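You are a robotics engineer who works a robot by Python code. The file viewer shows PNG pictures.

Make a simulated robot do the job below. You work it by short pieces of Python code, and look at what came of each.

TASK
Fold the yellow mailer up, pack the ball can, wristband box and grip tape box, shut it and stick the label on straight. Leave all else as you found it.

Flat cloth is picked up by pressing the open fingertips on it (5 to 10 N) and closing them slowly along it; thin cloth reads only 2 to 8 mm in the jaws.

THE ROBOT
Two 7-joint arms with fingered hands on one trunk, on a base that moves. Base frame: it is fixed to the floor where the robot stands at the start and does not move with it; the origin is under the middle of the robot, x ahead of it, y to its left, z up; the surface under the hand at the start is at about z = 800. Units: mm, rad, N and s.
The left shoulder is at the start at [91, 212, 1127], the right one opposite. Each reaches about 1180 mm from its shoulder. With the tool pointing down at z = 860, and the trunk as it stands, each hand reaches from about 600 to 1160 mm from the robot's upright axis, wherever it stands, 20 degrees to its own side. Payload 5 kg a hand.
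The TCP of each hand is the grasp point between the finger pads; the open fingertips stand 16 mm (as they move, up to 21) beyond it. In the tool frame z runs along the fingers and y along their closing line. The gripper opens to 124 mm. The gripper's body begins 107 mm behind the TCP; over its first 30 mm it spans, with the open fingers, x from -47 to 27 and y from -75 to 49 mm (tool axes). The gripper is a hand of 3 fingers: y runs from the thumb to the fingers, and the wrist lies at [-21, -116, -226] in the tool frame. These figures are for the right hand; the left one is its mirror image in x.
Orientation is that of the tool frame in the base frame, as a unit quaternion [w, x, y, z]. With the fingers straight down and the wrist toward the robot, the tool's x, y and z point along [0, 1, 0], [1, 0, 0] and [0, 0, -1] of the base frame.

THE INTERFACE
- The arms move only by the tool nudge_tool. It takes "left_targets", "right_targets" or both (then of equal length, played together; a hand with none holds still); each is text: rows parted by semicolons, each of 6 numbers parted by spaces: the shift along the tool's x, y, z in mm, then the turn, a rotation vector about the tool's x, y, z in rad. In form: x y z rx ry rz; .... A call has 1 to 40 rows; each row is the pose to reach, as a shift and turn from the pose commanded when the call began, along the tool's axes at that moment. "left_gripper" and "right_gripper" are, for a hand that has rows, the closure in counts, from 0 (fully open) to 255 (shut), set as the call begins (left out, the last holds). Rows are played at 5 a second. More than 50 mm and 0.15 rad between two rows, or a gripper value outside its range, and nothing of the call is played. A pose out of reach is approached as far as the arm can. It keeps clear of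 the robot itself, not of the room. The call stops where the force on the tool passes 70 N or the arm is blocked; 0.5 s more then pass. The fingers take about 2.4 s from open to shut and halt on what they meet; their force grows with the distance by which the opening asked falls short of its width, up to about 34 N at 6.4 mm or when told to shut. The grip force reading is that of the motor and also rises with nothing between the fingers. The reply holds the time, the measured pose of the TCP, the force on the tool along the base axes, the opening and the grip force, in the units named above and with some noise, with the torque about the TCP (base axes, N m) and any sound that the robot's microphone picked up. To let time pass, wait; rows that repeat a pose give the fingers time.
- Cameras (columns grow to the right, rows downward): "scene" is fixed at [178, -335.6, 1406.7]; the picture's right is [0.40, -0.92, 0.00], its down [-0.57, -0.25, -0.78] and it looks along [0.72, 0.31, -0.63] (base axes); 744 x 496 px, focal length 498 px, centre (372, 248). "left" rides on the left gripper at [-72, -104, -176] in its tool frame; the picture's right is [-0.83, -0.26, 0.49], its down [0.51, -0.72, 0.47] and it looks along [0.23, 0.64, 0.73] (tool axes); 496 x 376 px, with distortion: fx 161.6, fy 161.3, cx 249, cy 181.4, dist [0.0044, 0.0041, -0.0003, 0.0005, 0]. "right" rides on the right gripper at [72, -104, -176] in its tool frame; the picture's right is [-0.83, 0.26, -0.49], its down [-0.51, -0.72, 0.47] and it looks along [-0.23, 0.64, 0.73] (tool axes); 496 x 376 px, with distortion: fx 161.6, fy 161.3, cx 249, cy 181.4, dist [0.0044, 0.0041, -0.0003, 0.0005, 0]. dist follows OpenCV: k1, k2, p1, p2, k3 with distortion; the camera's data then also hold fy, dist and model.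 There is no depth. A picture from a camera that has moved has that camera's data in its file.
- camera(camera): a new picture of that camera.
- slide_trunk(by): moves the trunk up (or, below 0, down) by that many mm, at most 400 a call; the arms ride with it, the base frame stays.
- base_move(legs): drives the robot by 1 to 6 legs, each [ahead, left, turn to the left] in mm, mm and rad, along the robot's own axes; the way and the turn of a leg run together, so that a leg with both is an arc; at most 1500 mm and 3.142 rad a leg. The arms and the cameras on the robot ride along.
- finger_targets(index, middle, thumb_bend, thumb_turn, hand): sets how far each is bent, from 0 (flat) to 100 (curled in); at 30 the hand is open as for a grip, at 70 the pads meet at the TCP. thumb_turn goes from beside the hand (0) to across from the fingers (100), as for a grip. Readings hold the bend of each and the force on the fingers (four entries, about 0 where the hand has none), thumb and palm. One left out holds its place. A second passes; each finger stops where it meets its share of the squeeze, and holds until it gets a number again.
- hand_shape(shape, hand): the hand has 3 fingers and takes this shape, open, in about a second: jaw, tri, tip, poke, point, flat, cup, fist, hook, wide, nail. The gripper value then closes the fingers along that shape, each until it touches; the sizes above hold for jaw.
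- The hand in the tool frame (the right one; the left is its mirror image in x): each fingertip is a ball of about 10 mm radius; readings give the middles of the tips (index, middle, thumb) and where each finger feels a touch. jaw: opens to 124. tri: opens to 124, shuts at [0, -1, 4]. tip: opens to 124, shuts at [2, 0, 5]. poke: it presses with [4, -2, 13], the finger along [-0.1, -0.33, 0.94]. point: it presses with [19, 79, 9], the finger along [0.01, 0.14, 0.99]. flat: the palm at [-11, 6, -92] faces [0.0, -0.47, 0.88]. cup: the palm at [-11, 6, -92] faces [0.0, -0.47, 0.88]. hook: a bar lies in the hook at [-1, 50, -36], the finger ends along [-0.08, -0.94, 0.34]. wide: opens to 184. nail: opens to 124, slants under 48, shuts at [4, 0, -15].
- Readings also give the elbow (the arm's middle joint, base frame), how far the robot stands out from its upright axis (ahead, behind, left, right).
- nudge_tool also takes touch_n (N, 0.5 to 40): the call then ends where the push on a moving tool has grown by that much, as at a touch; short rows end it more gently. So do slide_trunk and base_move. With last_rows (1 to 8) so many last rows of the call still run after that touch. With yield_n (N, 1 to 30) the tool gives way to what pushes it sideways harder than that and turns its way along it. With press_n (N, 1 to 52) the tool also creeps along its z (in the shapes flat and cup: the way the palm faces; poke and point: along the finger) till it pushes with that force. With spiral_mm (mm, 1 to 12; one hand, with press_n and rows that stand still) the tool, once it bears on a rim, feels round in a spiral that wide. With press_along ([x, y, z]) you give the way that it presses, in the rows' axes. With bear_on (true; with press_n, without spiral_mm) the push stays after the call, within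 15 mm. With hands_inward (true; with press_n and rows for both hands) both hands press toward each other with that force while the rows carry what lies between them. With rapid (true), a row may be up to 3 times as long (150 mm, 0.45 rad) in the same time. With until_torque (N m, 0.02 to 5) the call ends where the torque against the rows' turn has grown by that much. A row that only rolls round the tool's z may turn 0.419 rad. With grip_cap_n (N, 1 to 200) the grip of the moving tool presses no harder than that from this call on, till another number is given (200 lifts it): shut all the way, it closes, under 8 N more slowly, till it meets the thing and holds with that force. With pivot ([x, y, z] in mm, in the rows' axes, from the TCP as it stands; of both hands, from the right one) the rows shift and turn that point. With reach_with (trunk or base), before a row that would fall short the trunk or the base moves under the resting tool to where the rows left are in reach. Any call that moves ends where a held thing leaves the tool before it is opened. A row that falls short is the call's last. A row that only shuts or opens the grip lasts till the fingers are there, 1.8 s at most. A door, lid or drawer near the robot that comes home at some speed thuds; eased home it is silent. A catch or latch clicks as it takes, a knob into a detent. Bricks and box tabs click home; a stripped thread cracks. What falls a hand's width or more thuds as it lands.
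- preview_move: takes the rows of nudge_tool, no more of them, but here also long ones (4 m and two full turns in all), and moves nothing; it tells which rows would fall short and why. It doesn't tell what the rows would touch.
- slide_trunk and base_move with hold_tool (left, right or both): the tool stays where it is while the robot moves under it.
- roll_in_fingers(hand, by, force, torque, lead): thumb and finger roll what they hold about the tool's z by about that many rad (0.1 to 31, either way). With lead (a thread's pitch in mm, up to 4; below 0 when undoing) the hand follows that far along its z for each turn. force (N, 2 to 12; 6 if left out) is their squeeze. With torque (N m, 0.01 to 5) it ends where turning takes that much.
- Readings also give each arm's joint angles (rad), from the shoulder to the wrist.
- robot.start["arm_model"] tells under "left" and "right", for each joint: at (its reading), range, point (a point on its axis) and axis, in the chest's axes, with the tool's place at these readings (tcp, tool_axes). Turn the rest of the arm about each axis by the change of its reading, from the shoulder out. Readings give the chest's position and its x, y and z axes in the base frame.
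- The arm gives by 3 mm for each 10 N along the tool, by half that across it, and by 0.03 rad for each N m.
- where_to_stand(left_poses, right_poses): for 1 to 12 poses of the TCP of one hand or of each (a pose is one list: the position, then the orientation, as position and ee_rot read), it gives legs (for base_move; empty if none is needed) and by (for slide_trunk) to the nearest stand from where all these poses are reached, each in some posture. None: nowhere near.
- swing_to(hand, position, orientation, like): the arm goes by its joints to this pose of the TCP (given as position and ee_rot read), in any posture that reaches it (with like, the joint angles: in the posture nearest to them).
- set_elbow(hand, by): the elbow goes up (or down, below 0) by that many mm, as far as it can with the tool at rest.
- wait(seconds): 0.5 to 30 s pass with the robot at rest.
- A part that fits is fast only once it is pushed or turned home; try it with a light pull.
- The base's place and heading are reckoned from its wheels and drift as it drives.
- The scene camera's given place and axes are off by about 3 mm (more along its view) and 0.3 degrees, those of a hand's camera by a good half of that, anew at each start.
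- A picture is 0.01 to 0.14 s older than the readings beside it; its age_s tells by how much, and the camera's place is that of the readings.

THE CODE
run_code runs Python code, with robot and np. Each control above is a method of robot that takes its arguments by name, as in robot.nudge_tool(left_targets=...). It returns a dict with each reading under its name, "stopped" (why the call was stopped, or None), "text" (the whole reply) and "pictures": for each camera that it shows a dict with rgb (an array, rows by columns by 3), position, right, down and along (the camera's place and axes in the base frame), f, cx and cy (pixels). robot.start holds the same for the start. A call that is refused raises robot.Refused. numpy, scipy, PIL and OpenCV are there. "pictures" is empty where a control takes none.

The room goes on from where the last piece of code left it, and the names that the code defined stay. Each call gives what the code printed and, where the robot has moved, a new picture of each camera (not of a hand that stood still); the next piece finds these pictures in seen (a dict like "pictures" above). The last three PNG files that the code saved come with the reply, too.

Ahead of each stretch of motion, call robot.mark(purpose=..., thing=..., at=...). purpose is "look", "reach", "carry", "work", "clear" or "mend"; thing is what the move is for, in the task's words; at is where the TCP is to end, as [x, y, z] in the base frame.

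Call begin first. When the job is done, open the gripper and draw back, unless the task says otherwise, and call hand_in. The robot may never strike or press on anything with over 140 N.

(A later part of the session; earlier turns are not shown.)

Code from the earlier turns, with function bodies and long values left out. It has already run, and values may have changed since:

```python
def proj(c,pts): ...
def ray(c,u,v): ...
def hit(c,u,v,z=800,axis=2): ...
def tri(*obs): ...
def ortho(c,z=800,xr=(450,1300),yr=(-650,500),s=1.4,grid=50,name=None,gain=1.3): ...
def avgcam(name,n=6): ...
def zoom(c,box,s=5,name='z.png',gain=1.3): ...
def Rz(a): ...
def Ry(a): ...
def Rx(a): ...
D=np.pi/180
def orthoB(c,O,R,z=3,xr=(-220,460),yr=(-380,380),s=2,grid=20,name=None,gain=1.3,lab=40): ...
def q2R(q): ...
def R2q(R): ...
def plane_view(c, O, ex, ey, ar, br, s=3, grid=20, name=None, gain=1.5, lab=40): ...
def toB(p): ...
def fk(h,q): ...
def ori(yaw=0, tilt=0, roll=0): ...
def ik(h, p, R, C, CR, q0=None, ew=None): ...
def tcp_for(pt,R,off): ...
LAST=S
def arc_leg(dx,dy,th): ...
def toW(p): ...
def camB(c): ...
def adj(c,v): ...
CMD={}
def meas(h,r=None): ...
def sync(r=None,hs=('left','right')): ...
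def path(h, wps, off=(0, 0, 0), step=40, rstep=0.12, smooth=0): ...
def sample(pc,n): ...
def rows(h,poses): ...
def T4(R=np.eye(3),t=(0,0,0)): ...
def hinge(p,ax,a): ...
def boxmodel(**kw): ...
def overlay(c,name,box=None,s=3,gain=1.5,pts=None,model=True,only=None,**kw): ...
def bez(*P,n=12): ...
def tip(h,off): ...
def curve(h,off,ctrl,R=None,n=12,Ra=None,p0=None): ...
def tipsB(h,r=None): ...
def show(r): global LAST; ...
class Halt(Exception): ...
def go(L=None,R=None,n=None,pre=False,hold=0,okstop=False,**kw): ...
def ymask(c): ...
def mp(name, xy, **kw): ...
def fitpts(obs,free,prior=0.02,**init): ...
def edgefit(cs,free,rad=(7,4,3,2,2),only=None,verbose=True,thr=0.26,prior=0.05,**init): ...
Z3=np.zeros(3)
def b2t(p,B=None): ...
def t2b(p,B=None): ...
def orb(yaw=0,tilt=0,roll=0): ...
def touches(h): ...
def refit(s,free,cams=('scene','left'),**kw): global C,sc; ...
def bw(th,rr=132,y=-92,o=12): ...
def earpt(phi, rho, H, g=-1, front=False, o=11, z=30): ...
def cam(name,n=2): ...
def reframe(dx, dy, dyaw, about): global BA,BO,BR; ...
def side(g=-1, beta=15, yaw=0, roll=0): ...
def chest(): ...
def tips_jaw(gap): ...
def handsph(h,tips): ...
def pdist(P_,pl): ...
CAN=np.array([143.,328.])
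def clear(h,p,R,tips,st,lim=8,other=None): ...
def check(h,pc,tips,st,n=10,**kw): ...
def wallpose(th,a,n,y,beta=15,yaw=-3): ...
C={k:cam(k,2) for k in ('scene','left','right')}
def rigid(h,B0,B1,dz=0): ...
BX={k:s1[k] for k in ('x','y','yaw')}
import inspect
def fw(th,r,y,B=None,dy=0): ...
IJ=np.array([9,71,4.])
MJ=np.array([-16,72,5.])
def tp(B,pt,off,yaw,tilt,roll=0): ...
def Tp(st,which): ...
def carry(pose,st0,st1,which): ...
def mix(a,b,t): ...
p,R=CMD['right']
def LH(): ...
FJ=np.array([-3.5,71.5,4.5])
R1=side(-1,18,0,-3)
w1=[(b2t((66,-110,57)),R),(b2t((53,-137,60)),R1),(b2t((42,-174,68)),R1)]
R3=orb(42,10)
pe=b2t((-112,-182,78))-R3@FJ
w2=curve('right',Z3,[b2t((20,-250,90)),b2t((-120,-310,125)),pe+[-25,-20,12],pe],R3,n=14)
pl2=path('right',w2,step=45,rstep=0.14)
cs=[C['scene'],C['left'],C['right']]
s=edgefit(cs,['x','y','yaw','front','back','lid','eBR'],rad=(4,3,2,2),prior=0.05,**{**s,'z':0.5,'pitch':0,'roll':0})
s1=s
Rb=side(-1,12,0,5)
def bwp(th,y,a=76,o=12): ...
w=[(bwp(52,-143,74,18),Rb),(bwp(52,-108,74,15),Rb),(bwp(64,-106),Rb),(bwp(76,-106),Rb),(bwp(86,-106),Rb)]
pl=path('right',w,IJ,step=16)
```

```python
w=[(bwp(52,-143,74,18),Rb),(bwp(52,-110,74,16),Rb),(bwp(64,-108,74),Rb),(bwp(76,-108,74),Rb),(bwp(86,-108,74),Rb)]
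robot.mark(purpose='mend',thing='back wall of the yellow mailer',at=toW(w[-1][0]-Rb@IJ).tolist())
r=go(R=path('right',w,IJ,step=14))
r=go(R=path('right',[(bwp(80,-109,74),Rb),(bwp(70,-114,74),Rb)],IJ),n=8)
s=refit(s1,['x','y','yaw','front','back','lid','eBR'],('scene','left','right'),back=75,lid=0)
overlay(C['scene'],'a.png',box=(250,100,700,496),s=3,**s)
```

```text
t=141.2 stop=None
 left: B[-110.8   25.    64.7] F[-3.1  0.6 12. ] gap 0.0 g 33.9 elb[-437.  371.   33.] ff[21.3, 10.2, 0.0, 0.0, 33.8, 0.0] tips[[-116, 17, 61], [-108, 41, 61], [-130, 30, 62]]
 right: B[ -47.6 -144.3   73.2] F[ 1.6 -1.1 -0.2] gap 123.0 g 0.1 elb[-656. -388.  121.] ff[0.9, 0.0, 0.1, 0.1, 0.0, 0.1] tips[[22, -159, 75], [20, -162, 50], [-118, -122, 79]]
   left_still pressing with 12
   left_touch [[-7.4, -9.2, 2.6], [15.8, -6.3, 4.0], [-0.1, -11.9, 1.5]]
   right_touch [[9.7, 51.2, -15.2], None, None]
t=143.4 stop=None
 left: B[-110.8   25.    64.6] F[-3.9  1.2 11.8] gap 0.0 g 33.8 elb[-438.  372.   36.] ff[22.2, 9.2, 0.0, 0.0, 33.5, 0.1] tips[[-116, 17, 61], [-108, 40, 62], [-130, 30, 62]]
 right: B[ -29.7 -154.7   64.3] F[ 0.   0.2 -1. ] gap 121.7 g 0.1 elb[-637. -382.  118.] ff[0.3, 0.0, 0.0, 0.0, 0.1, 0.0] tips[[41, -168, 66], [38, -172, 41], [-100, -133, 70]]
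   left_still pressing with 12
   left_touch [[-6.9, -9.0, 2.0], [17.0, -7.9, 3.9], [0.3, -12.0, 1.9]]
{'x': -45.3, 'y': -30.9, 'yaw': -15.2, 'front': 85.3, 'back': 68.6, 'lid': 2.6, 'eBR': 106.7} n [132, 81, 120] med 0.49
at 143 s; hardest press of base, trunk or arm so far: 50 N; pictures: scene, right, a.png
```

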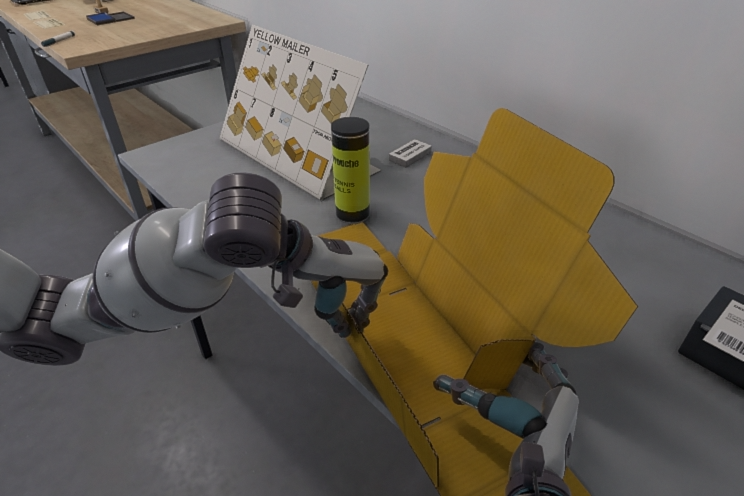

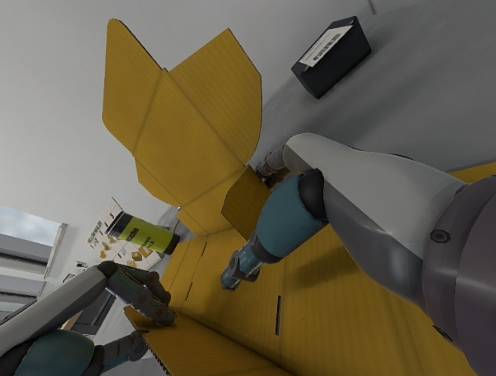

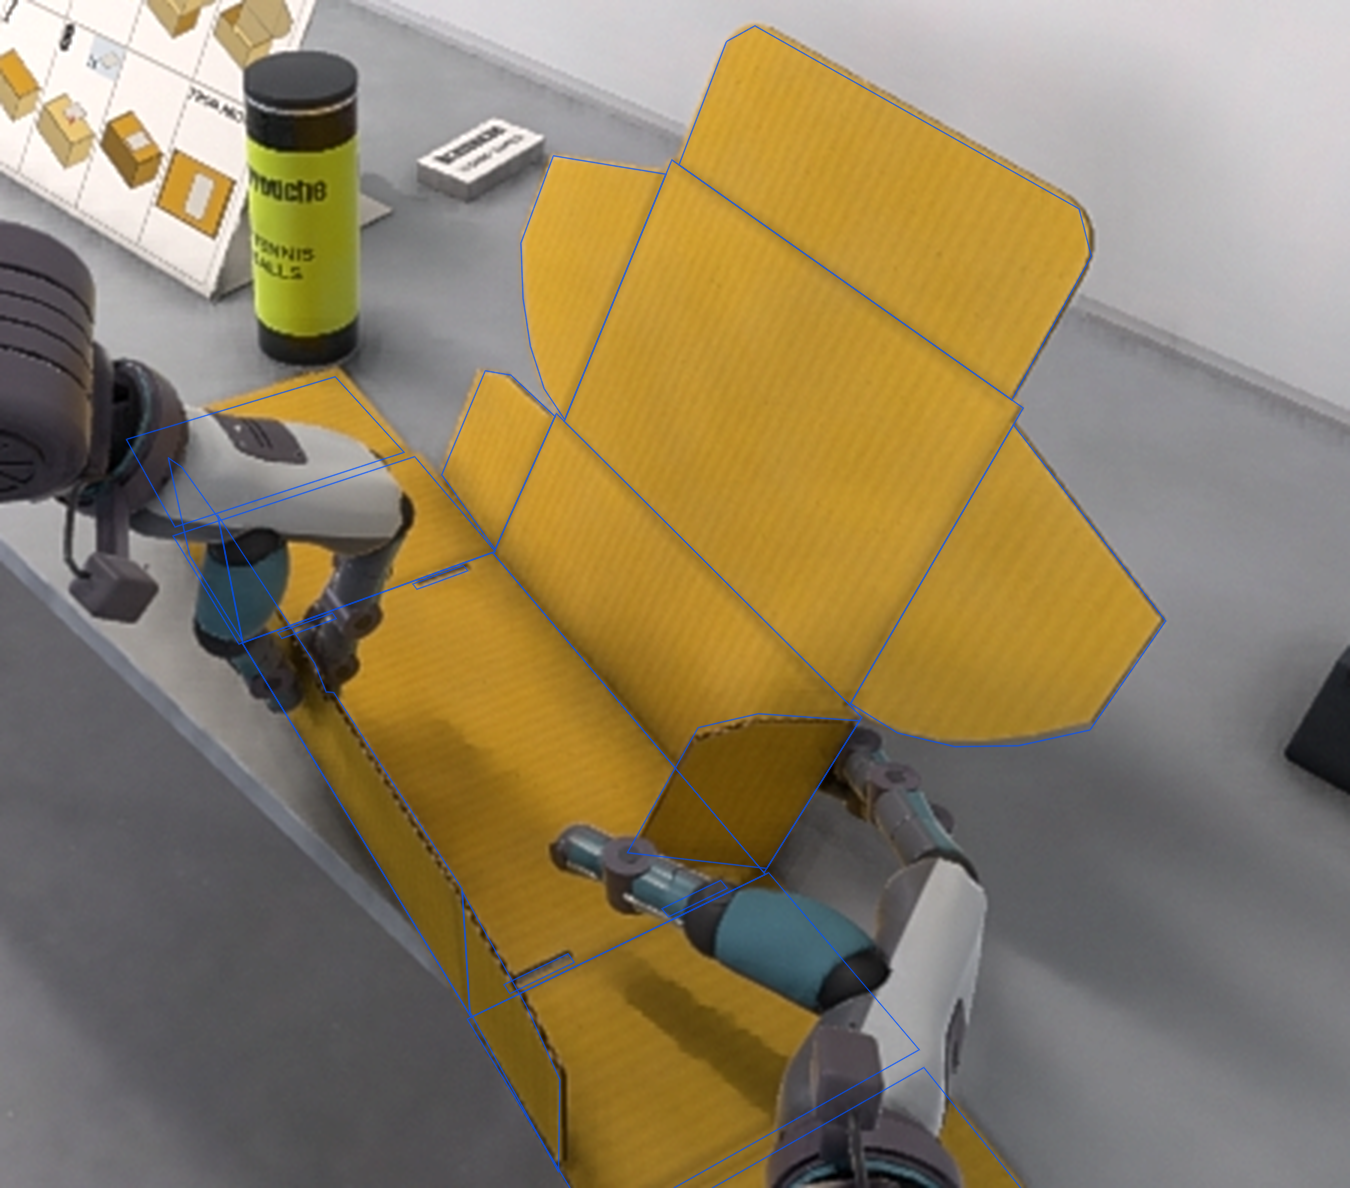

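```python
for i in range(6):
    r=robot.wait(seconds=0.5);print(r['clock'],r['right_finger forces'],r.get('right_mean force'),r.get('right_touch'))
show(r)
s=refit(s,['x','y','yaw','front','back','lid','eBR'],('scene','left','right'))
overlay(C['scene'],'a.png',box=(440,300,600,420),s=8,model=False)
overlay(C['left'],'b.png',box=(230,30,400,160),s=7,model=False)
```

```text
143.9 [0.3, 0.0, 0.1, 0.0, 0.0, 0.0] [0.3, -0.03, -0.11] None
144.4 [0.4, 0.0, 0.1, 0.1, 0.0, 0.2] [0.36, -0.24, -0.17] None
144.9 [0.2, 0.0, 0.1, 0.0, 0.1, 0.1] [0.21, -0.32, -0.04] [[12.8, 57.8, -11.1], None, None]
145.4 [0.3, 0.0, 0.0, 0.0, 0.1, 0.1] [-0.25, -0.61, -0.41] None
145.9 [0.3, 0.0, 0.1, 0.0, 0.1, 0.0] [-0.06, -0.1, -0.25] None
146.4 [0.3, 0.0, 0.0, 0.0, 0.0, 0.0] [-0.04, -0.56, -0.12] [[12.4, 58.3, -10.9], None, None]
t=146.4 stop=None
 left: B[-110.7   25.    64.6] F[-3.5  1.6 11.9] gap 0.0 g 33.8 elb[-438.  372.   36.] ff[22.5, 9.3, 0.0, 0.1, 33.5, 0.0] tips[[-115, 18, 61], [-107, 40, 62], [-130, 30, 62]]
 right: B[ -29.7 -154.7   64.5] F[ 0.   0.4 -0.1] gap 121.7 g 0.1 elb[-637. -385.  118.] ff[0.3, 0.0, 0.0, 0.0, 0.0, 0.0] tips[[41, -169, 66], [38, -172, 42], [-100, -133, 70]]
   left_mean force [-2.18, 1.81, 11.08]
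   left_still pressing with 12
   left_touch [[-6.4, -8.9, 3.7], [16.6, -7.6, 4.0], [-0.4, -12.3, 1.6]]
   right_mean force [-0.04, -0.56, -0.12]
   right_touch [[12.4, 58.3, -10.9], None, None]
{'x': -45.3, 'y': -30.8, 'yaw': -15.2, 'front': 85.4, 'back': 68.5, 'lid': 2.7, 'eBR': 106.8} n [131, 80, 115] med 0.51
at 146 s; hardest press of base, trunk or arm so far: 50 N; pictures: scene, a.png, b.png
```

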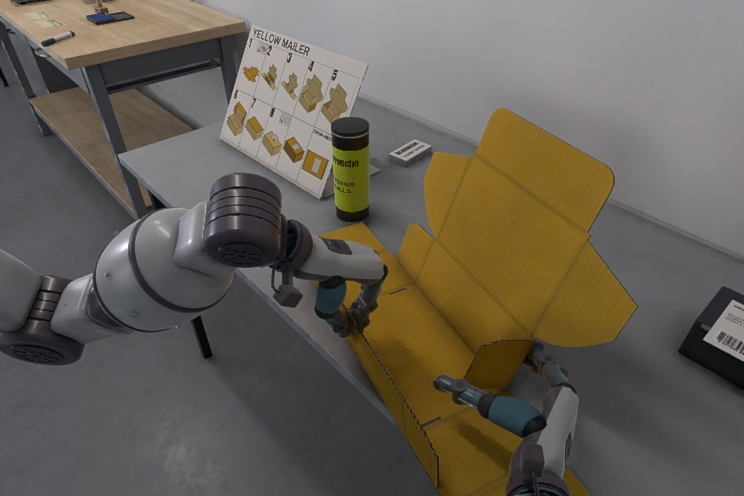

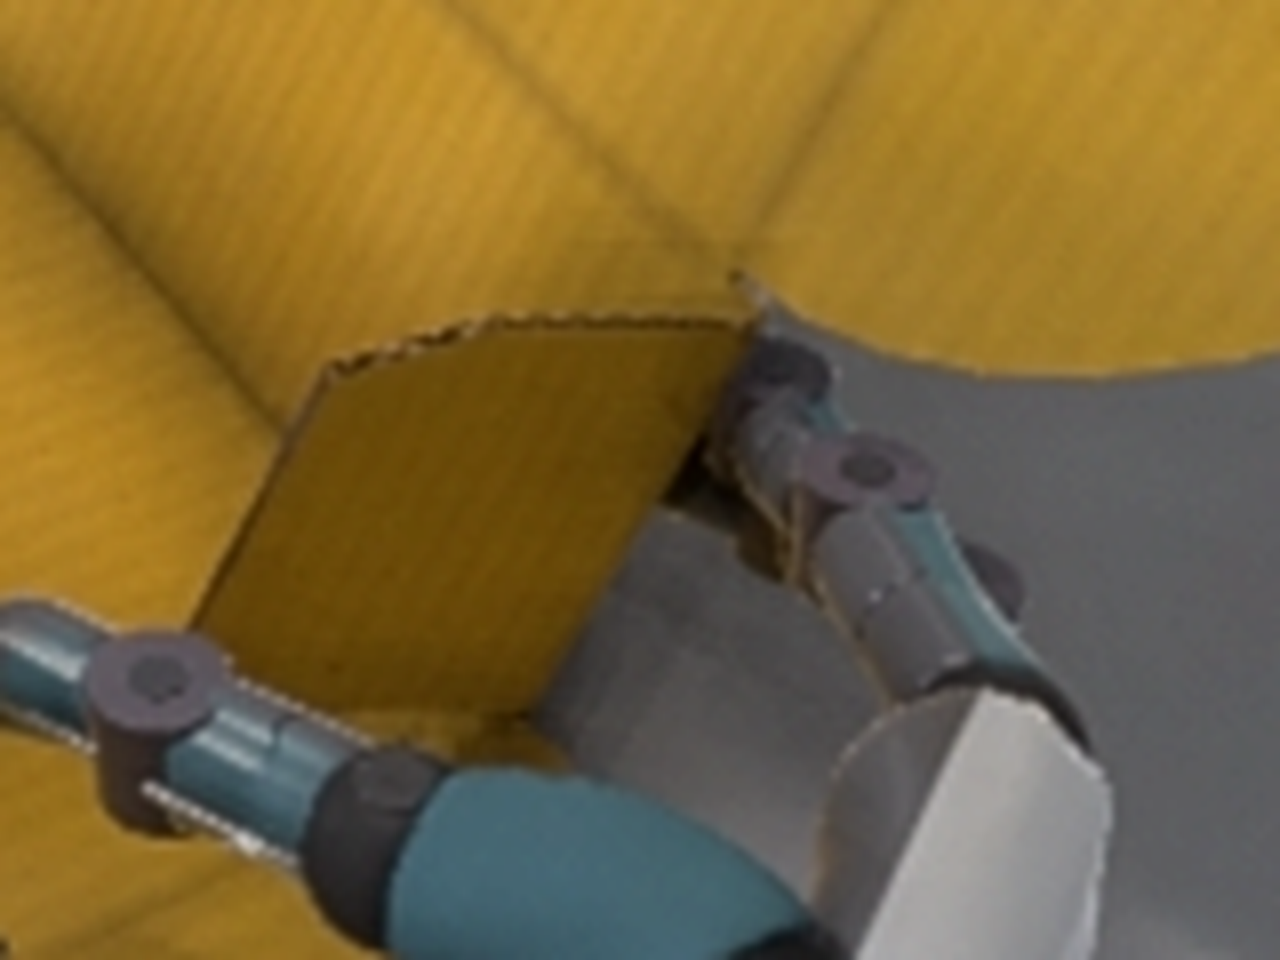

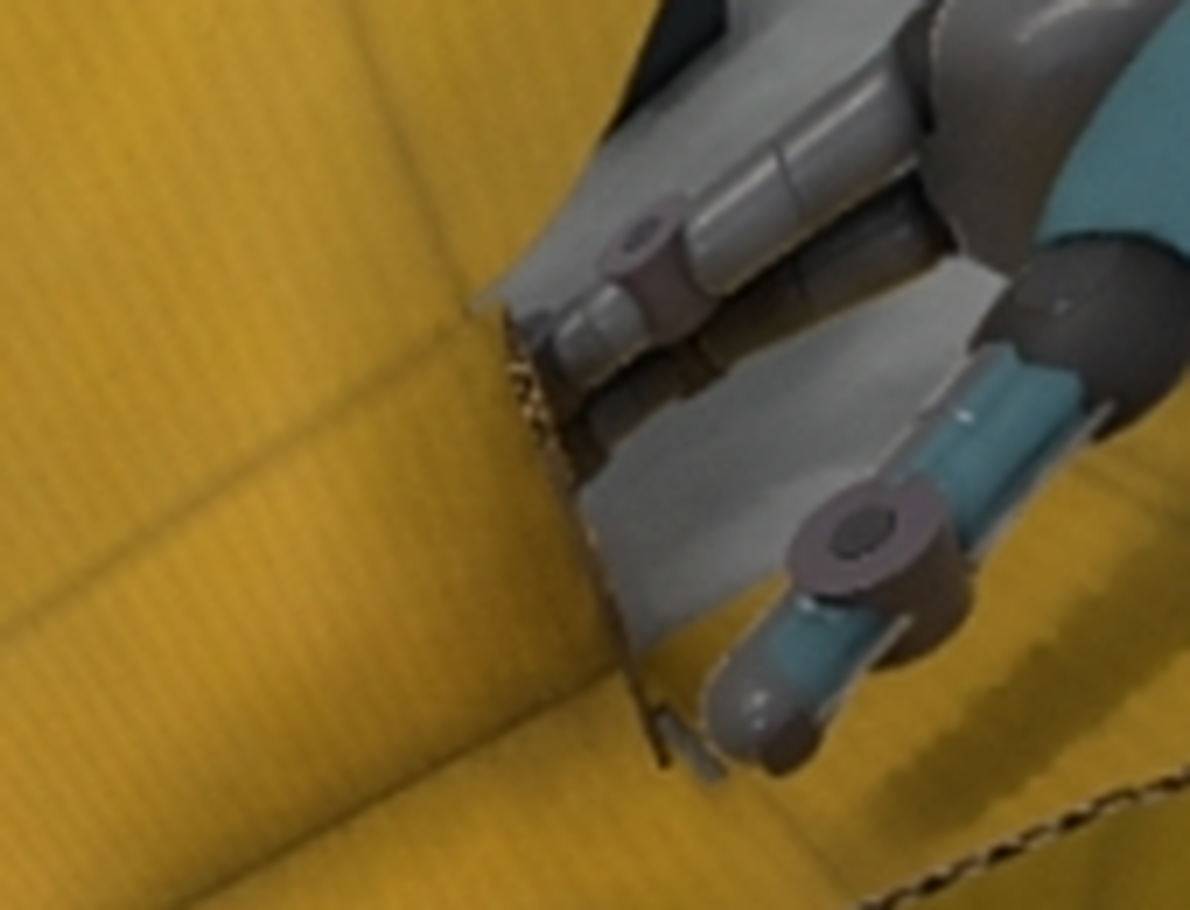

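```python
s1={**s,'z':0,'eFR':0};BX.update(x=s['x'],y=s['y'],yaw=s['yaw'])
sync(None)
PL=np.array([2,-10,3.])
pp=t2b(tip('left',PL));print('pinch',pp.round(1));rr=np.hypot(pp[0]+81,pp[2]-1.5);th0=np.degrees(np.arctan2(pp[2]-1.5,-81-pp[0]));print(rr,th0)
def fa(th,r=rr,tl=None):
    t=th*D;tl=(3+(90-th)*0.78) if tl is None else tl
    return b2t((-81-r*np.cos(t),pp[1],1.5+r*np.sin(t))),orb(2,tl)
wl=[fa(t) for t in (100,110,120,130,138,146)]
pl=path('left',wl,PL,step=20,rstep=0.1)
for w_,th in zip(wl,(100,110,120,130,138,144)): print(th,clear('left',w_[0]-w_[1]@PL,w_[1],tips_jaw(0),{**s1,'front':th,'back':60},lim=10))
go(L=pl,pre=True)
q,e,pts=ik('left',wl[-1][0],wl[-1][1],*chest(),LAST['left_joint angles']);print(q.round(2),pts[3].round())
Rb=CMD['right'][1];print(t2b(CMD['right'][0]).round())
R3=orb(45,10)
pe=b2t((-114,-182,78))-R3@FJ
w1=[(b2t((52,-165,62)),Rb),(b2t((45,-205,70)),Rb)]
sv=CMD['right'];CMD['right']=w1[-1]
w2=curve('right',Z3,[b2t((25,-275,90)),b2t((-120,-320,125)),pe+[-25,-20,12],pe],R3,n=14)
CMD['right']=sv
pr=path('right',w1+w2)
check('right',pr,tips_jaw(124),lambda t:{**s1,'back':max(54,68-t*70),'front':90},20,other=LH(),lim=8);go(R=pr,pre=True)
```

```text
pinch [-87.7  37.8  61.1]
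59.98294066246095 83.55572777268603
100 ['front:thT -11']
110 ['front:thT -11']
120 ['front:thT -11']
130 ['front:thT -11']
138 ['front:thT -11']
144 ['base:mid 3', 'front:thT -9', 'table:mid 6']
8 every row is in reach
[ 1.17  0.01 -0.79  1.44  0.6  -2.01  0.66] [-287.  332.  144.]
[  48. -115.   64.]
16 every row is in reach
at 146 s; hardest press of base, trunk or arm so far: 50 N; pictures: scene
```

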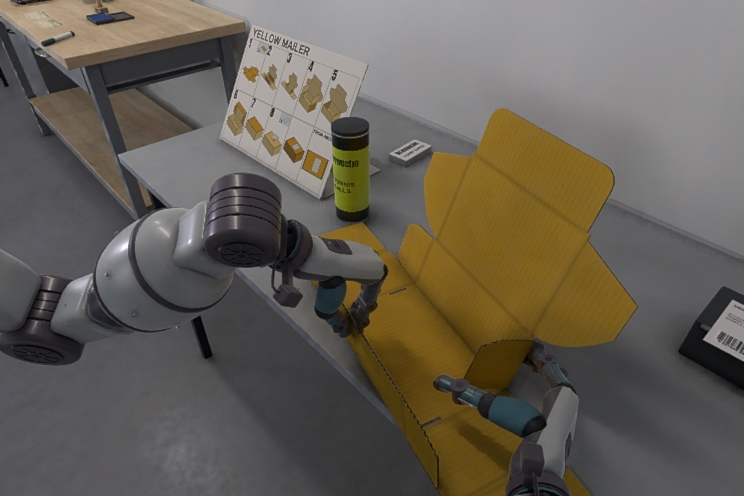

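```python
def fa(th,r=rr,tl=None):
    t=th*D;tl=(3+(90-th)*0.66) if tl is None else tl
    return b2t((-81-r*np.cos(t),pp[1],1.5+r*np.sin(t))),orb(1,tl)
robot.mark(purpose='clear',thing='back wall of the yellow mailer',at=toW(w1[-1][0]).tolist())
r=go(R=path('right',w1,step=25))
wl=[fa(t) for t in (95,105,115,125,135,141,146)]
robot.mark(purpose='work',thing='front wall of the yellow mailer',at=toW(wl[-1][0]).tolist())
r=go(L=path('left',wl,PL,step=20,rstep=0.1),R=path('right',w2,step=45,rstep=0.14))
s=refit(s1,['x','y','z','yaw','pitch','front','back','lid','eBR'],('scene','left','right'),back=56,front=140)
overlay(C['scene'],'a.png',box=(250,100,700,496),s=3,**s)
```

```text
t=147.8 stop=None
 left: B[-110.8   25.    64.6] F[-3.4  0.2 11.5] gap 0.0 g 33.7 elb[-438.  372.   36.] ff[22.2, 9.4, 0.0, 0.1, 33.7, 0.0] tips[[-116, 18, 61], [-108, 40, 62], [-130, 30, 62]]
 right: B[ -56.5 -241.9   72.8] F[ 0.3 -0.5  0.1] gap 121.7 g 0.0 elb[-666. -393.  125.] ff[0.0, 0.0, 0.1, 0.1, 0.0, 0.0] tips[[13, -255, 75], [11, -259, 50], [-127, -220, 78]]
   left_still pressing with 12
   left_touch [[-7.0, -8.1, 3.1], [16.5, -6.7, 4.0], [0.4, -12.3, 2.4]]
  off by right [-0.9 -1.5  2.8]
t=151.1 stop=None
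 left: B[-54.5   9.5  37. ] F[-2.1 -0.6 20. ] gap 0.4 g 34.0 elb[-278.  357.  153.] ff[17.6, 8.3, 0.0, 0.0, 42.6, 0.1] tips[[-60, 3, 36], [-54, 24, 35], [-71, 14, 46]]
 right: B[-264.2 -206.8   71.6] F[-0.4 -0.2  0.1] gap 121.7 g 0.1 elb[-797. -463.  261.] ff[0.0, 0.0, 0.0, 0.0, 0.0, 0.0] tips[[-208, -164, 80], [-195, -186, 79], [-327, -243, 57]]
   left_touch [[-7.9, -9.7, 0.5], [13.4, -7.8, 1.1], [-0.1, -11.4, 4.6]]
  off by left [1.8 0.  5.1]
  off by right [2.4 2.  1.6]
{'x': -40.4, 'y': -32.8, 'z': 1.6, 'yaw': -16.3, 'pitch': -0.7, 'front': 138.2, 'back': 54.8, 'lid': 0.4, 'eBR': 109.7} n [144, 71, 146] med 0.31
at 152 s; hardest press of base, trunk or arm so far: 50 N; pictures: scene, right, left, a.png
```

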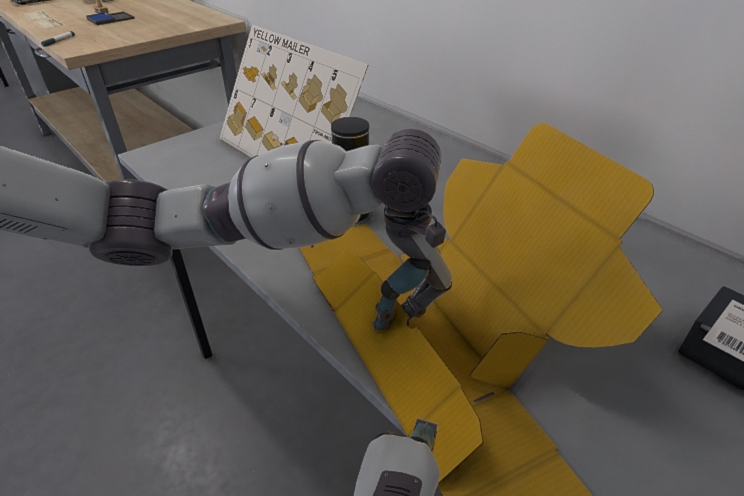

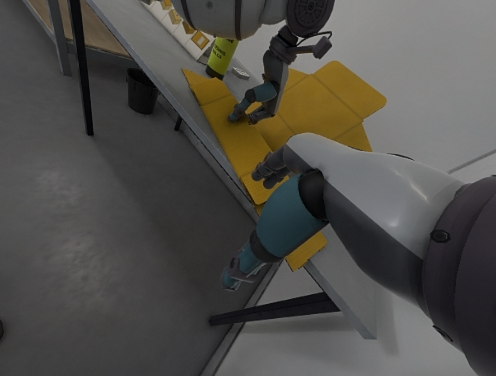

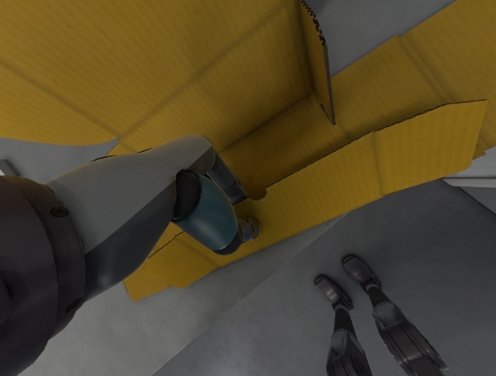

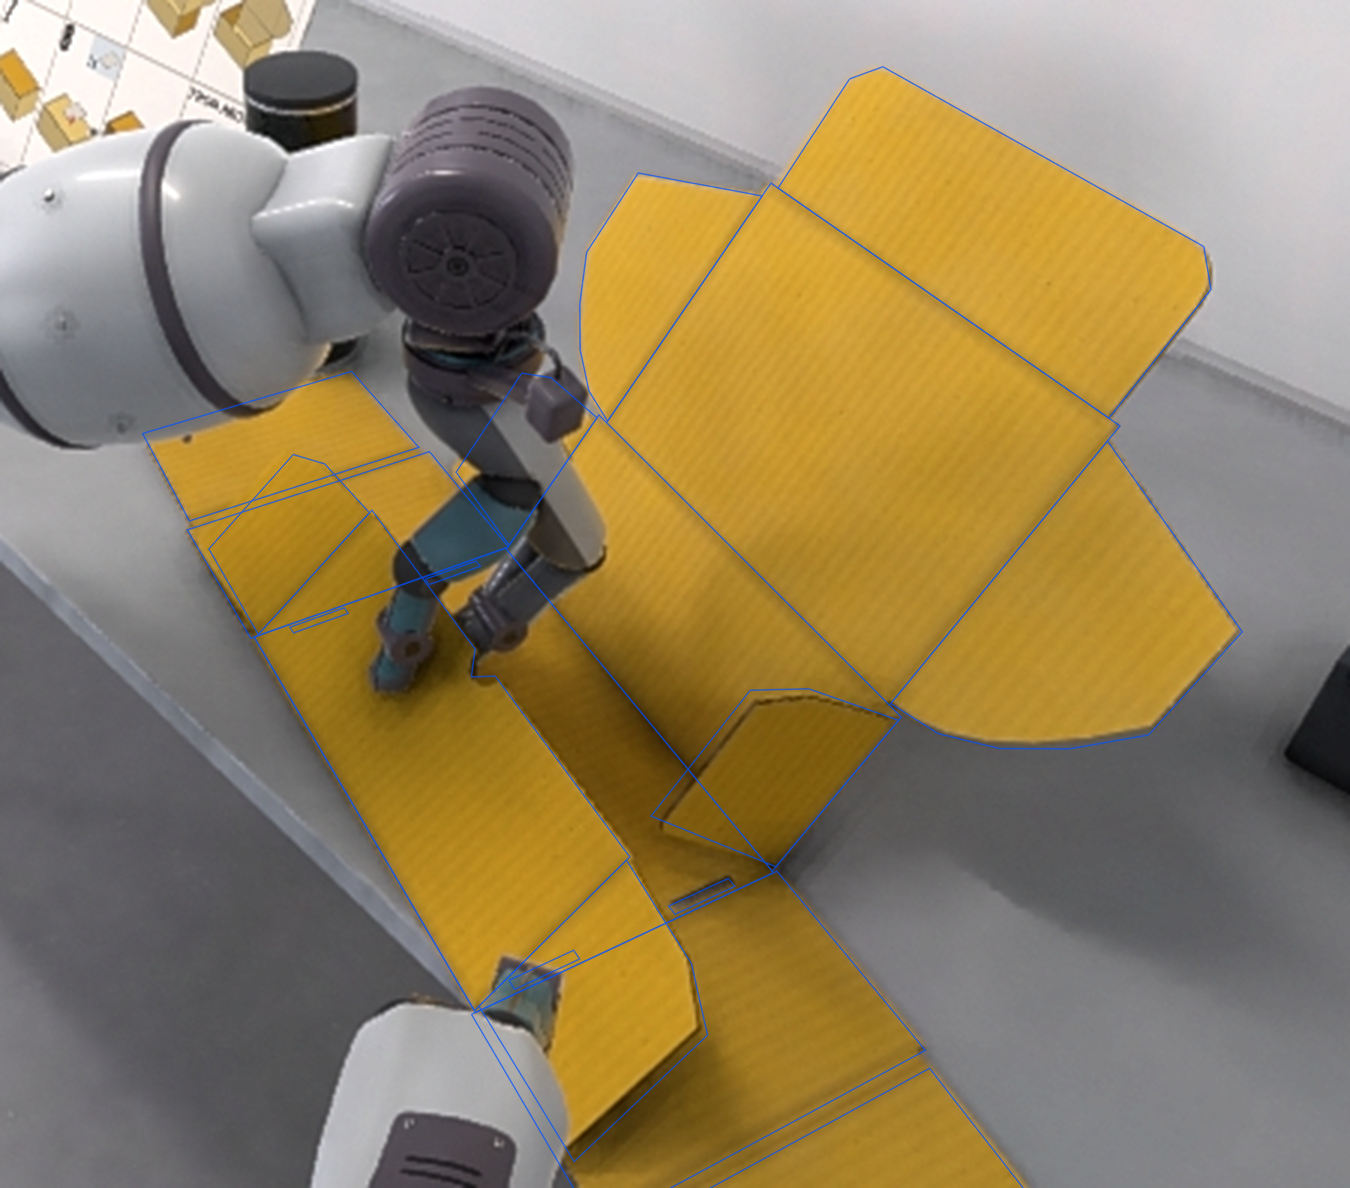

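```python
r=robot.wait(seconds=2);print(r['left_mean force'])
s1={**s,'z':0,'pitch':0};BX.update(x=s['x'],y=s['y'],yaw=s['yaw'])
pp=t2b(meas('left',r)[0]+meas('left',r)[1]@PL);print(pp.round(1),np.hypot(pp[0]+81,pp[2]-1.5))
rr=59
wl=[fa(t,rr) for t in (135,125,115,105,95,88)]
robot.mark(purpose='work',thing='front wall of the yellow mailer',at=toW(wl[-1][0]).tolist())
r=go(L=path('left',wl,PL,step=20,rstep=0.1))
s=refit(s1,['x','y','z','yaw','pitch','front','back','lid','eBR','eFR'],('scene','left','right'),front=88)
overlay(C['left'],'b.png',s=2,**s)
```

```text
[-1.22, -1.71, 18.6]
[-35.5  36.5  37.7] 58.135289899570694
t=155.4 stop=None
 left: B[-98.8  21.8  65.6] F[ 0.1  2.5 11.8] gap 0.0 g 33.7 elb[-312.  486.  139.] ff[20.0, 9.9, 0.1, 0.0, 30.9, 0.1] tips[[-102, 15, 62], [-96, 36, 62], [-116, 26, 62]]
 right: B[-264.4 -207.1   72. ] F[0.5 0.4 0.5] gap 121.7 g 0.0 elb[-797. -463.  261.] ff[0.0, 0.0, 0.1, 0.0, 0.0, 0.0] tips[[-208, -165, 80], [-195, -186, 79], [-327, -243, 57]]
   left_touch [[-7.6, -8.0, 3.5], [13.6, -6.7, 2.5], [-0.5, -10.5, 2.7]]
{'x': -41.4, 'y': -33.0, 'z': 3.3, 'yaw': -16.2, 'pitch': -0.0, 'front': 92.1, 'back': 54.6, 'lid': 0.4, 'eBR': 108.9, 'eFR': -2.9} n [147, 114, 155] med 0.45
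at 155 s; hardest press of base, trunk or arm so far: 50 N; pictures: scene, left, b.png
```

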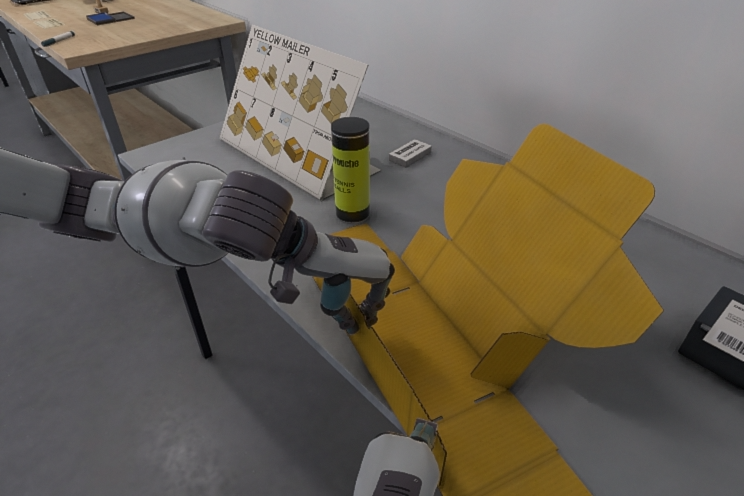

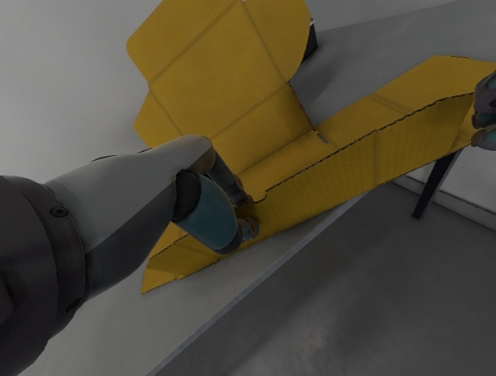

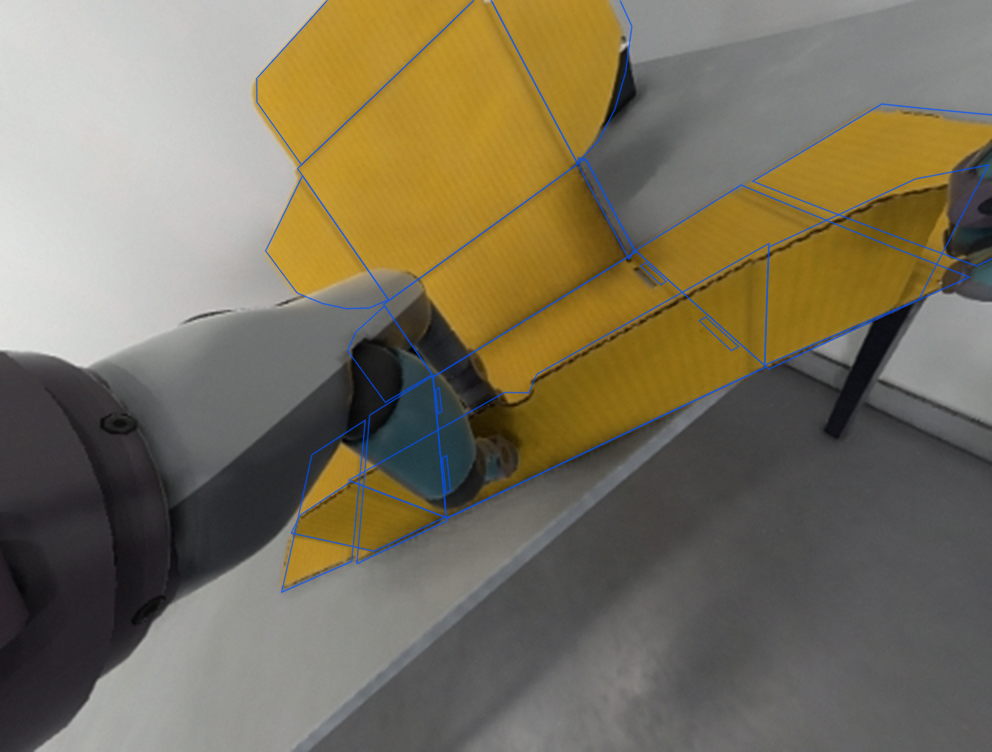

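```python
s1={**s,'z':0,'pitch':0,'y':-31.5,'front':90,'eFR':0};BX.update(x=s1['x'],y=s1['y'],yaw=s1['yaw'])
def sw(phi,o,rho=46,z=76,g=-1,H=-81):
    f=phi*D;u=np.array([np.sin(f),g*np.cos(f)]);n=np.array([-np.cos(f),g*np.sin(f)])
    q=np.array([H,126*g])+rho*u+o*n;return b2t((q[0],q[1],z))
spec=[(10,24,10),(30,19,10),(50,17,9),(70,20,7),(90,23,5),(110,26,3),(130,28,1),(145,28,0),(160,27,0)]
w=[(sw(f,o),orb(45,tl)) for f,o,tl in spec]
for (p_,R_),sp in zip(w,spec): print(sp[0],clear('right',p_-R_@FJ,R_,tips_jaw(124),{**s1,'eFR':sp[0]},lim=8,other=LH()))
robot.mark(purpose='work',thing='right front ear of the yellow mailer',at=toW(w[-1][0]-w[-1][1]@FJ).tolist())
r=go(R=path('right',w,FJ,step=18))
s=refit(s1,['x','y','yaw','front','back','eFR'],('scene','left','right'),eFR=160)
overlay(C['left'],'b.png',box=(200,40,496,260),s=4,**s);overlay(C['scene'],'a.png',box=(330,300,560,496),s=5,**s)
```

```text
10 ['eFR:mid -0']
30 ['eFR:mid -1']
50 ['eFR:mid 1']
70 ['eFR:idx 1']
90 ['eFR:idx -1']
110 ['eFR:idx -1']
130 ['eFR:idx -0']
145 ['eFR:idx 0']
160 ['eFR:idx 1']
t=157.7 stop=None
 left: B[-98.9  21.9  65.5] F[-0.9  1.5 10.3] gap 0.0 g 34.6 elb[-312.  486.  139.] ff[20.6, 9.3, 0.0, 0.0, 31.4, 0.1] tips[[-103, 15, 62], [-96, 36, 62], [-116, 27, 62]]
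 right: B[-166.  -137.5   84.2] F[ 1.5 -0.3  1. ] gap 121.1 g 0.1 elb[-607. -476.  228.] ff[1.6, 0.1, 0.0, 0.1, 0.0, 0.0] tips[[-108, -96, 80], [-96, -118, 79], [-231, -173, 82]]
   left_touch [[-8.6, -8.7, 3.2], [14.4, -8.1, 2.9], [-0.3, -11.2, 4.0]]
   right_touch [[17.4, 64.4, -11.5], None, None]
  off by right [3.7 2.6 3.7]
{'x': -38.7, 'y': -32.6, 'yaw': -15.9, 'front': 90.1, 'back': 55.5, 'eFR': 183.5} n [109, 106, 143] med 0.6
at 158 s; hardest press of base, trunk or arm so far: 50 N; pictures: scene, right, b.png, a.png
```

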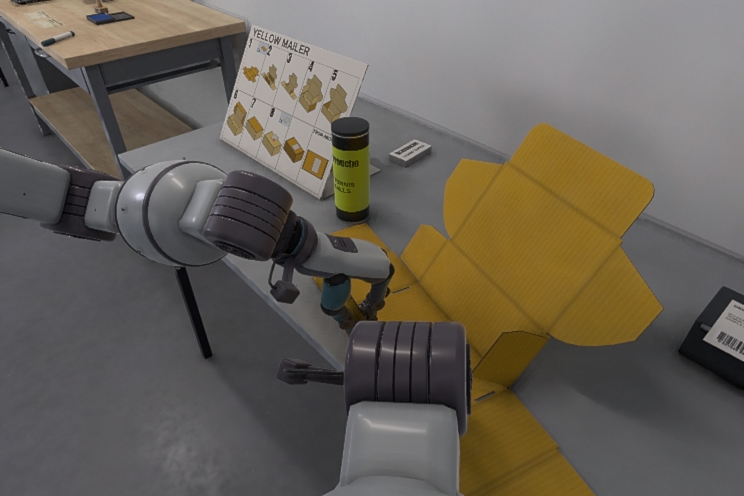

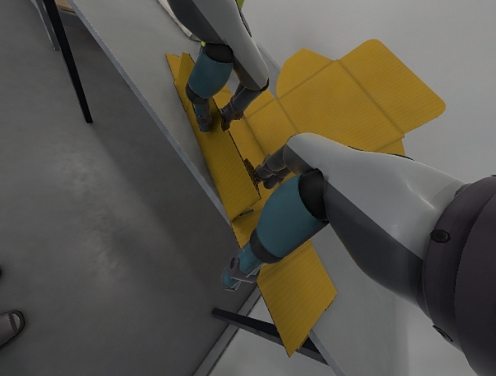

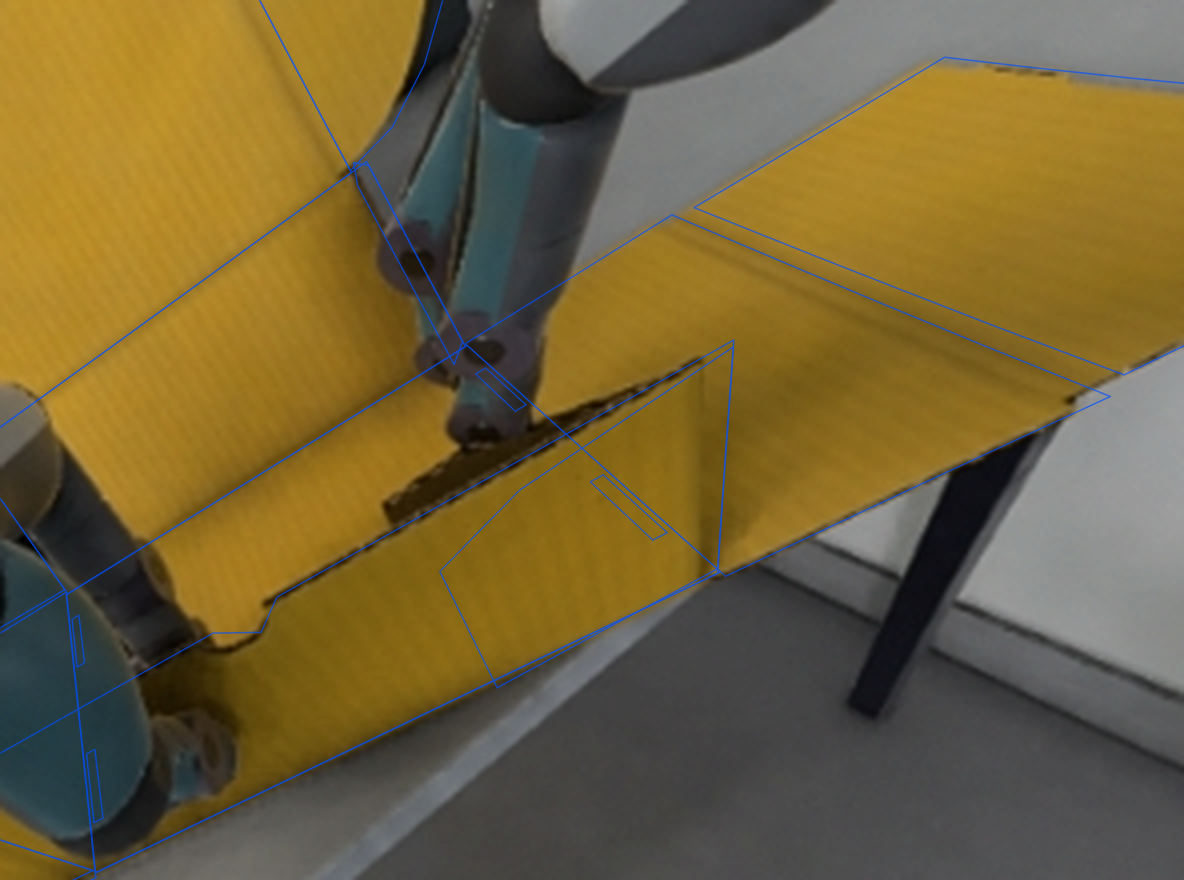

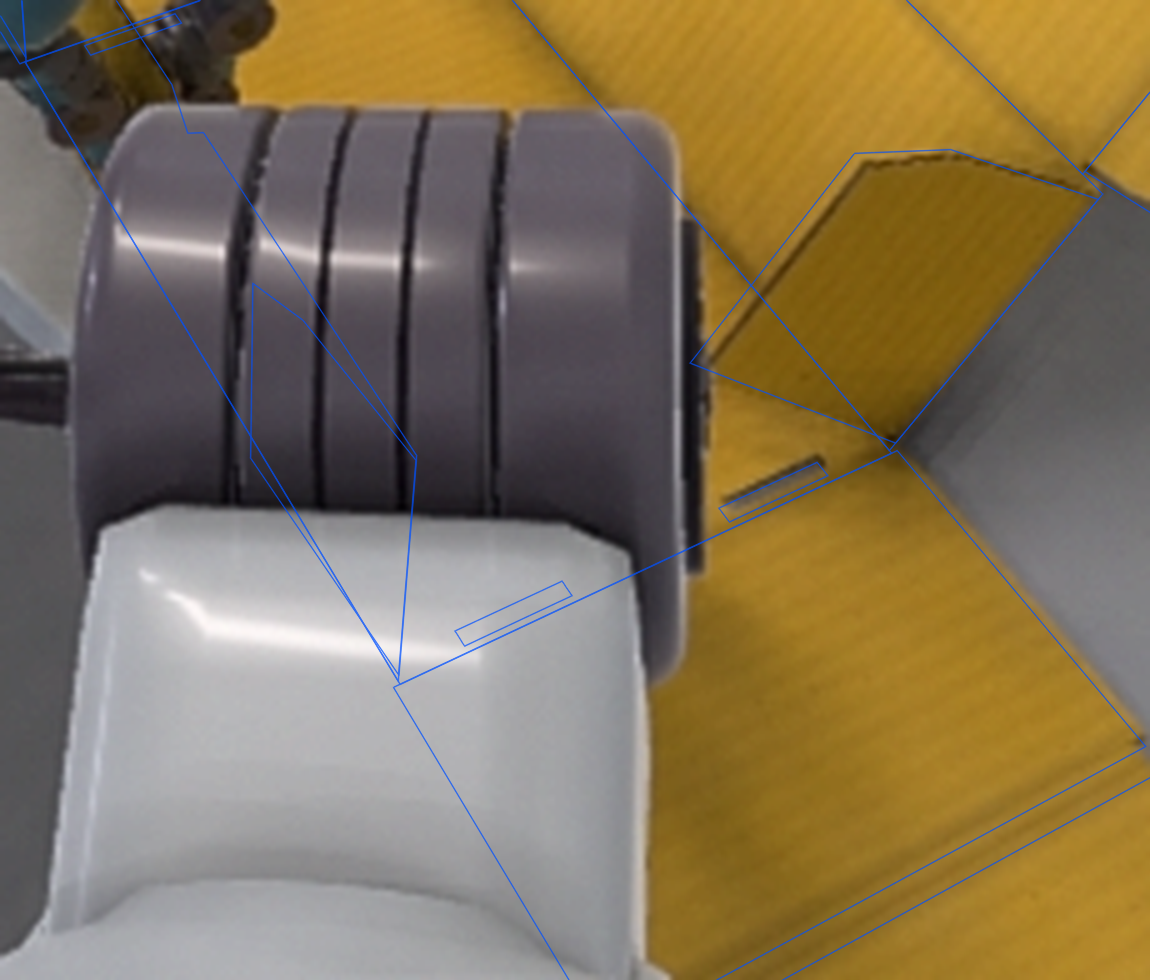

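```python
c=C['left'];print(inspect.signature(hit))
for nm,uv,z in (('tip',(296,165.8),81),('corner',(317.5,151.5),93),('hinge',(375.5,130),98),('bottom',(375,184),2),('notchR',(266.5,190.5),99)):
    print(nm,t2b(hit(c,uv,z)).round(1))
print(t2b(tipsB('right')[0]).round(),touches('right'),t2b(touches('right')[0]).round())
```

```text
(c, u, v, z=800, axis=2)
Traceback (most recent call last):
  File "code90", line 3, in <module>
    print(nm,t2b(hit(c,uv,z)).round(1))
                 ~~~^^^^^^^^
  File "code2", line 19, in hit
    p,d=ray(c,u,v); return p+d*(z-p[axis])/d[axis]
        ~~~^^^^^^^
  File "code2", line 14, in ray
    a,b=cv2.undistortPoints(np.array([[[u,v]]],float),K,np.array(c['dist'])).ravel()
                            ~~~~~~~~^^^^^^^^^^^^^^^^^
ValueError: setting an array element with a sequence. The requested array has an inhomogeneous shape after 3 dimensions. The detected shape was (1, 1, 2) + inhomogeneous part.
at 158 s; hardest press of base, trunk or arm so far: 50 N; pictures: none, as the robot has not moved
```

```python
for nm,uv,z in (('tip',(296,165.8),81),('corner',(317.5,151.5),93),('hinge',(375.5,130),98),('bottom',(375,184),2),('notchR',(266.5,190.5),99)):
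    print(nm,t2b(hit(c,*uv,z)).round(1))
print(t2b(tipsB('right')[0]).round(),t2b(touches('right')[0]).round())
```

```text
tip [-50.2 -47.7  81. ]
corner [-58.4 -73.7  93. ]
hinge [ -75.6 -121.4   98. ]
bottom [ -75.9 -122.5    2. ]
notchR [-76.1  -7.1  99. ]
[-46. -81.  80.] [-57. -79.  96.]
at 158 s; hardest press of base, trunk or arm so far: 50 N; pictures: none, as the robot has not moved
```

```python
s1={**s1,'x':-39.5,'y':-31,'yaw':-16,'eFR':95,'eBR':108,'back':55,'front':85};BX.update(x=s1['x'],y=s1['y'],yaw=s1['yaw'])
print('can in box',t2b((*CAN,0)).round())
for pt,yw,tl in (((-5,-55,12),45,-10),((-10,-60,12),30,-10),((0,-50,12),45,-15),((-20,-55,12),25,-8),((-30,-70,12),25,-5)):
    R_=orb(yw,tl);p_=b2t(pt)-R_@FJ
    print(pt,yw,tl,clear('right',p_,R_,tips_jaw(124),{**s1,'front':78},lim=12,other=LH()),t2b(p_+R_@[0,-72,2]).round(),end=' ');go(R=path('right',[(p_,R_)]),pre=True)
    q,e,pts=ik('right',p_,R_,*chest(),LAST['right_joint angles']);print('   ',q.round(2),pts[3].round())
```

```text
can in box [ 76. 395.   0.]
(-5, -55, 12) 45 -10 ['base:idxT -2', 'front:th -6', 'eFR:th -13', 'table:idxT 1'] [-107. -152.   39.] 2 every row is in reach
    [ 0.68  0.85 -0.42  2.12  0.85 -1.39  0.18] [-529. -418.  170.]
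(-10, -60, 12) 30 -10 ['base:idxT -2', 'front:th -8', 'eFR:th -0', 'table:idxT 1', 'otherhand:cam -16'] [-134. -127.   39.] 3 every row is in reach
    [ 0.64  0.8  -0.41  2.19  0.67 -1.48  0.46] [-537. -400.  147.]
(0, -50, 12) 45 -15 ['base:idxT -2', 'front:th -6', 'eFR:th -11', 'table:idxT 1'] [-100. -145.   52.] 3 every row is in reach
    [ 0.78  0.83 -0.5   2.07  0.87 -1.49  0.2 ] [-495. -411.  175.]
(-20, -55, 12) 25 -8 ['base:idxT -2', 'front:th -6', 'table:idxT 1', 'otherhand:cam -29'] [-150. -112.   34.] 4 every row is in reach
    [ 0.59  0.76 -0.4   2.23  0.56 -1.51  0.55] [-549. -388.  131.]
(-30, -70, 12) 25 -5 ['base:idxT -2', 'front:th 5', 'eFR:palm 10', 'table:idxT 1', 'otherhand:cam -6'] [-161. -127.   27.] 3 every row is in reach
    [ 0.5   0.8  -0.35  2.28  0.53 -1.43  0.55] [-582. -400.  136.]
at 158 s; hardest press of base, trunk or arm so far: 50 N; pictures: scene
```

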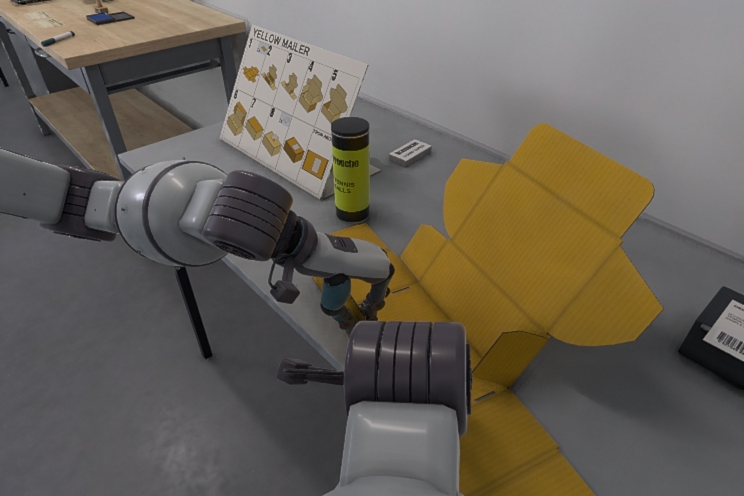

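```python
w=[(sw(145,28),orb(45,0)),(sw(125,28),orb(45,0)),(sw(108,27,z=79),orb(45,0)),(sw(96,27,z=92),orb(45,0)),(sw(94,27,z=124),orb(45,0))]
robot.mark(purpose='clear',thing='right front ear of the yellow mailer',at=toW(w[-1][0]-w[-1][1]@FJ).tolist())
r=go(R=path('right',w,FJ,step=16))
s=refit(s1,['x','y','yaw','front','back','eFR','eBR'],('scene','left','right'),front=90)
overlay(C['left'],'b.png',box=(200,40,496,260),s=4,**s);overlay(C['right'],'c.png',box=(130,60,400,320),s=4,**s)
```

```text
t=159.5 stop=stopped in row 6 (right hand): the arm was blocked; the commanded pose is now the measured one
 left: B[-98.   21.5  65.7] F[ 0.3  1.1 -0.6] gap 0.1 g 33.7 elb[-309.  485.  140.] ff[20.1, 8.7, 0.0, 0.1, 29.0, 0.0] tips[[-102, 15, 63], [-95, 32, 62], [-116, 26, 62]]
 right: B[-170.2 -186.1   87.7] F[-0.9  0.6  0.4] gap 122.5 g 0.1 elb[-633. -496.  267.] ff[0.4, 0.1, 0.1, 0.0, 0.0, 0.0] tips[[-109, -143, 85], [-100, -166, 83], [-235, -222, 85]]
   left_touch [[-8.0, -7.4, 3.3], [11.9, -8.0, 2.2], [0.1, -11.6, 3.1]]
   right_touch [[15.5, 80.7, 3.6], None, None]
   the right forearm leant on something, up to 19 N 
   stopped in row 6 (right hand) the arm was blocked; the commanded pose is now the measured one
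  off by right [  6.8  11.3 -40.8]
Traceback (most recent call last):
  File "code93", line 3, in <module>
    r=go(R=path('right',w,FJ,step=16))
  File "code14", line 31, in go
    if (r['stopped'] and not okstop and 'touch_n' not in kw) or short: raise Halt(str(r['stopped']))
                                                                       ^^^^^^^^^^^^^^^^^^^^^^^^^^^^^
Halt: stopped in row 6 (right hand): the arm was blocked; the commanded pose is now the measured one
at 159 s; hardest press of base, trunk or arm so far: 50 N; pictures: scene, right
```

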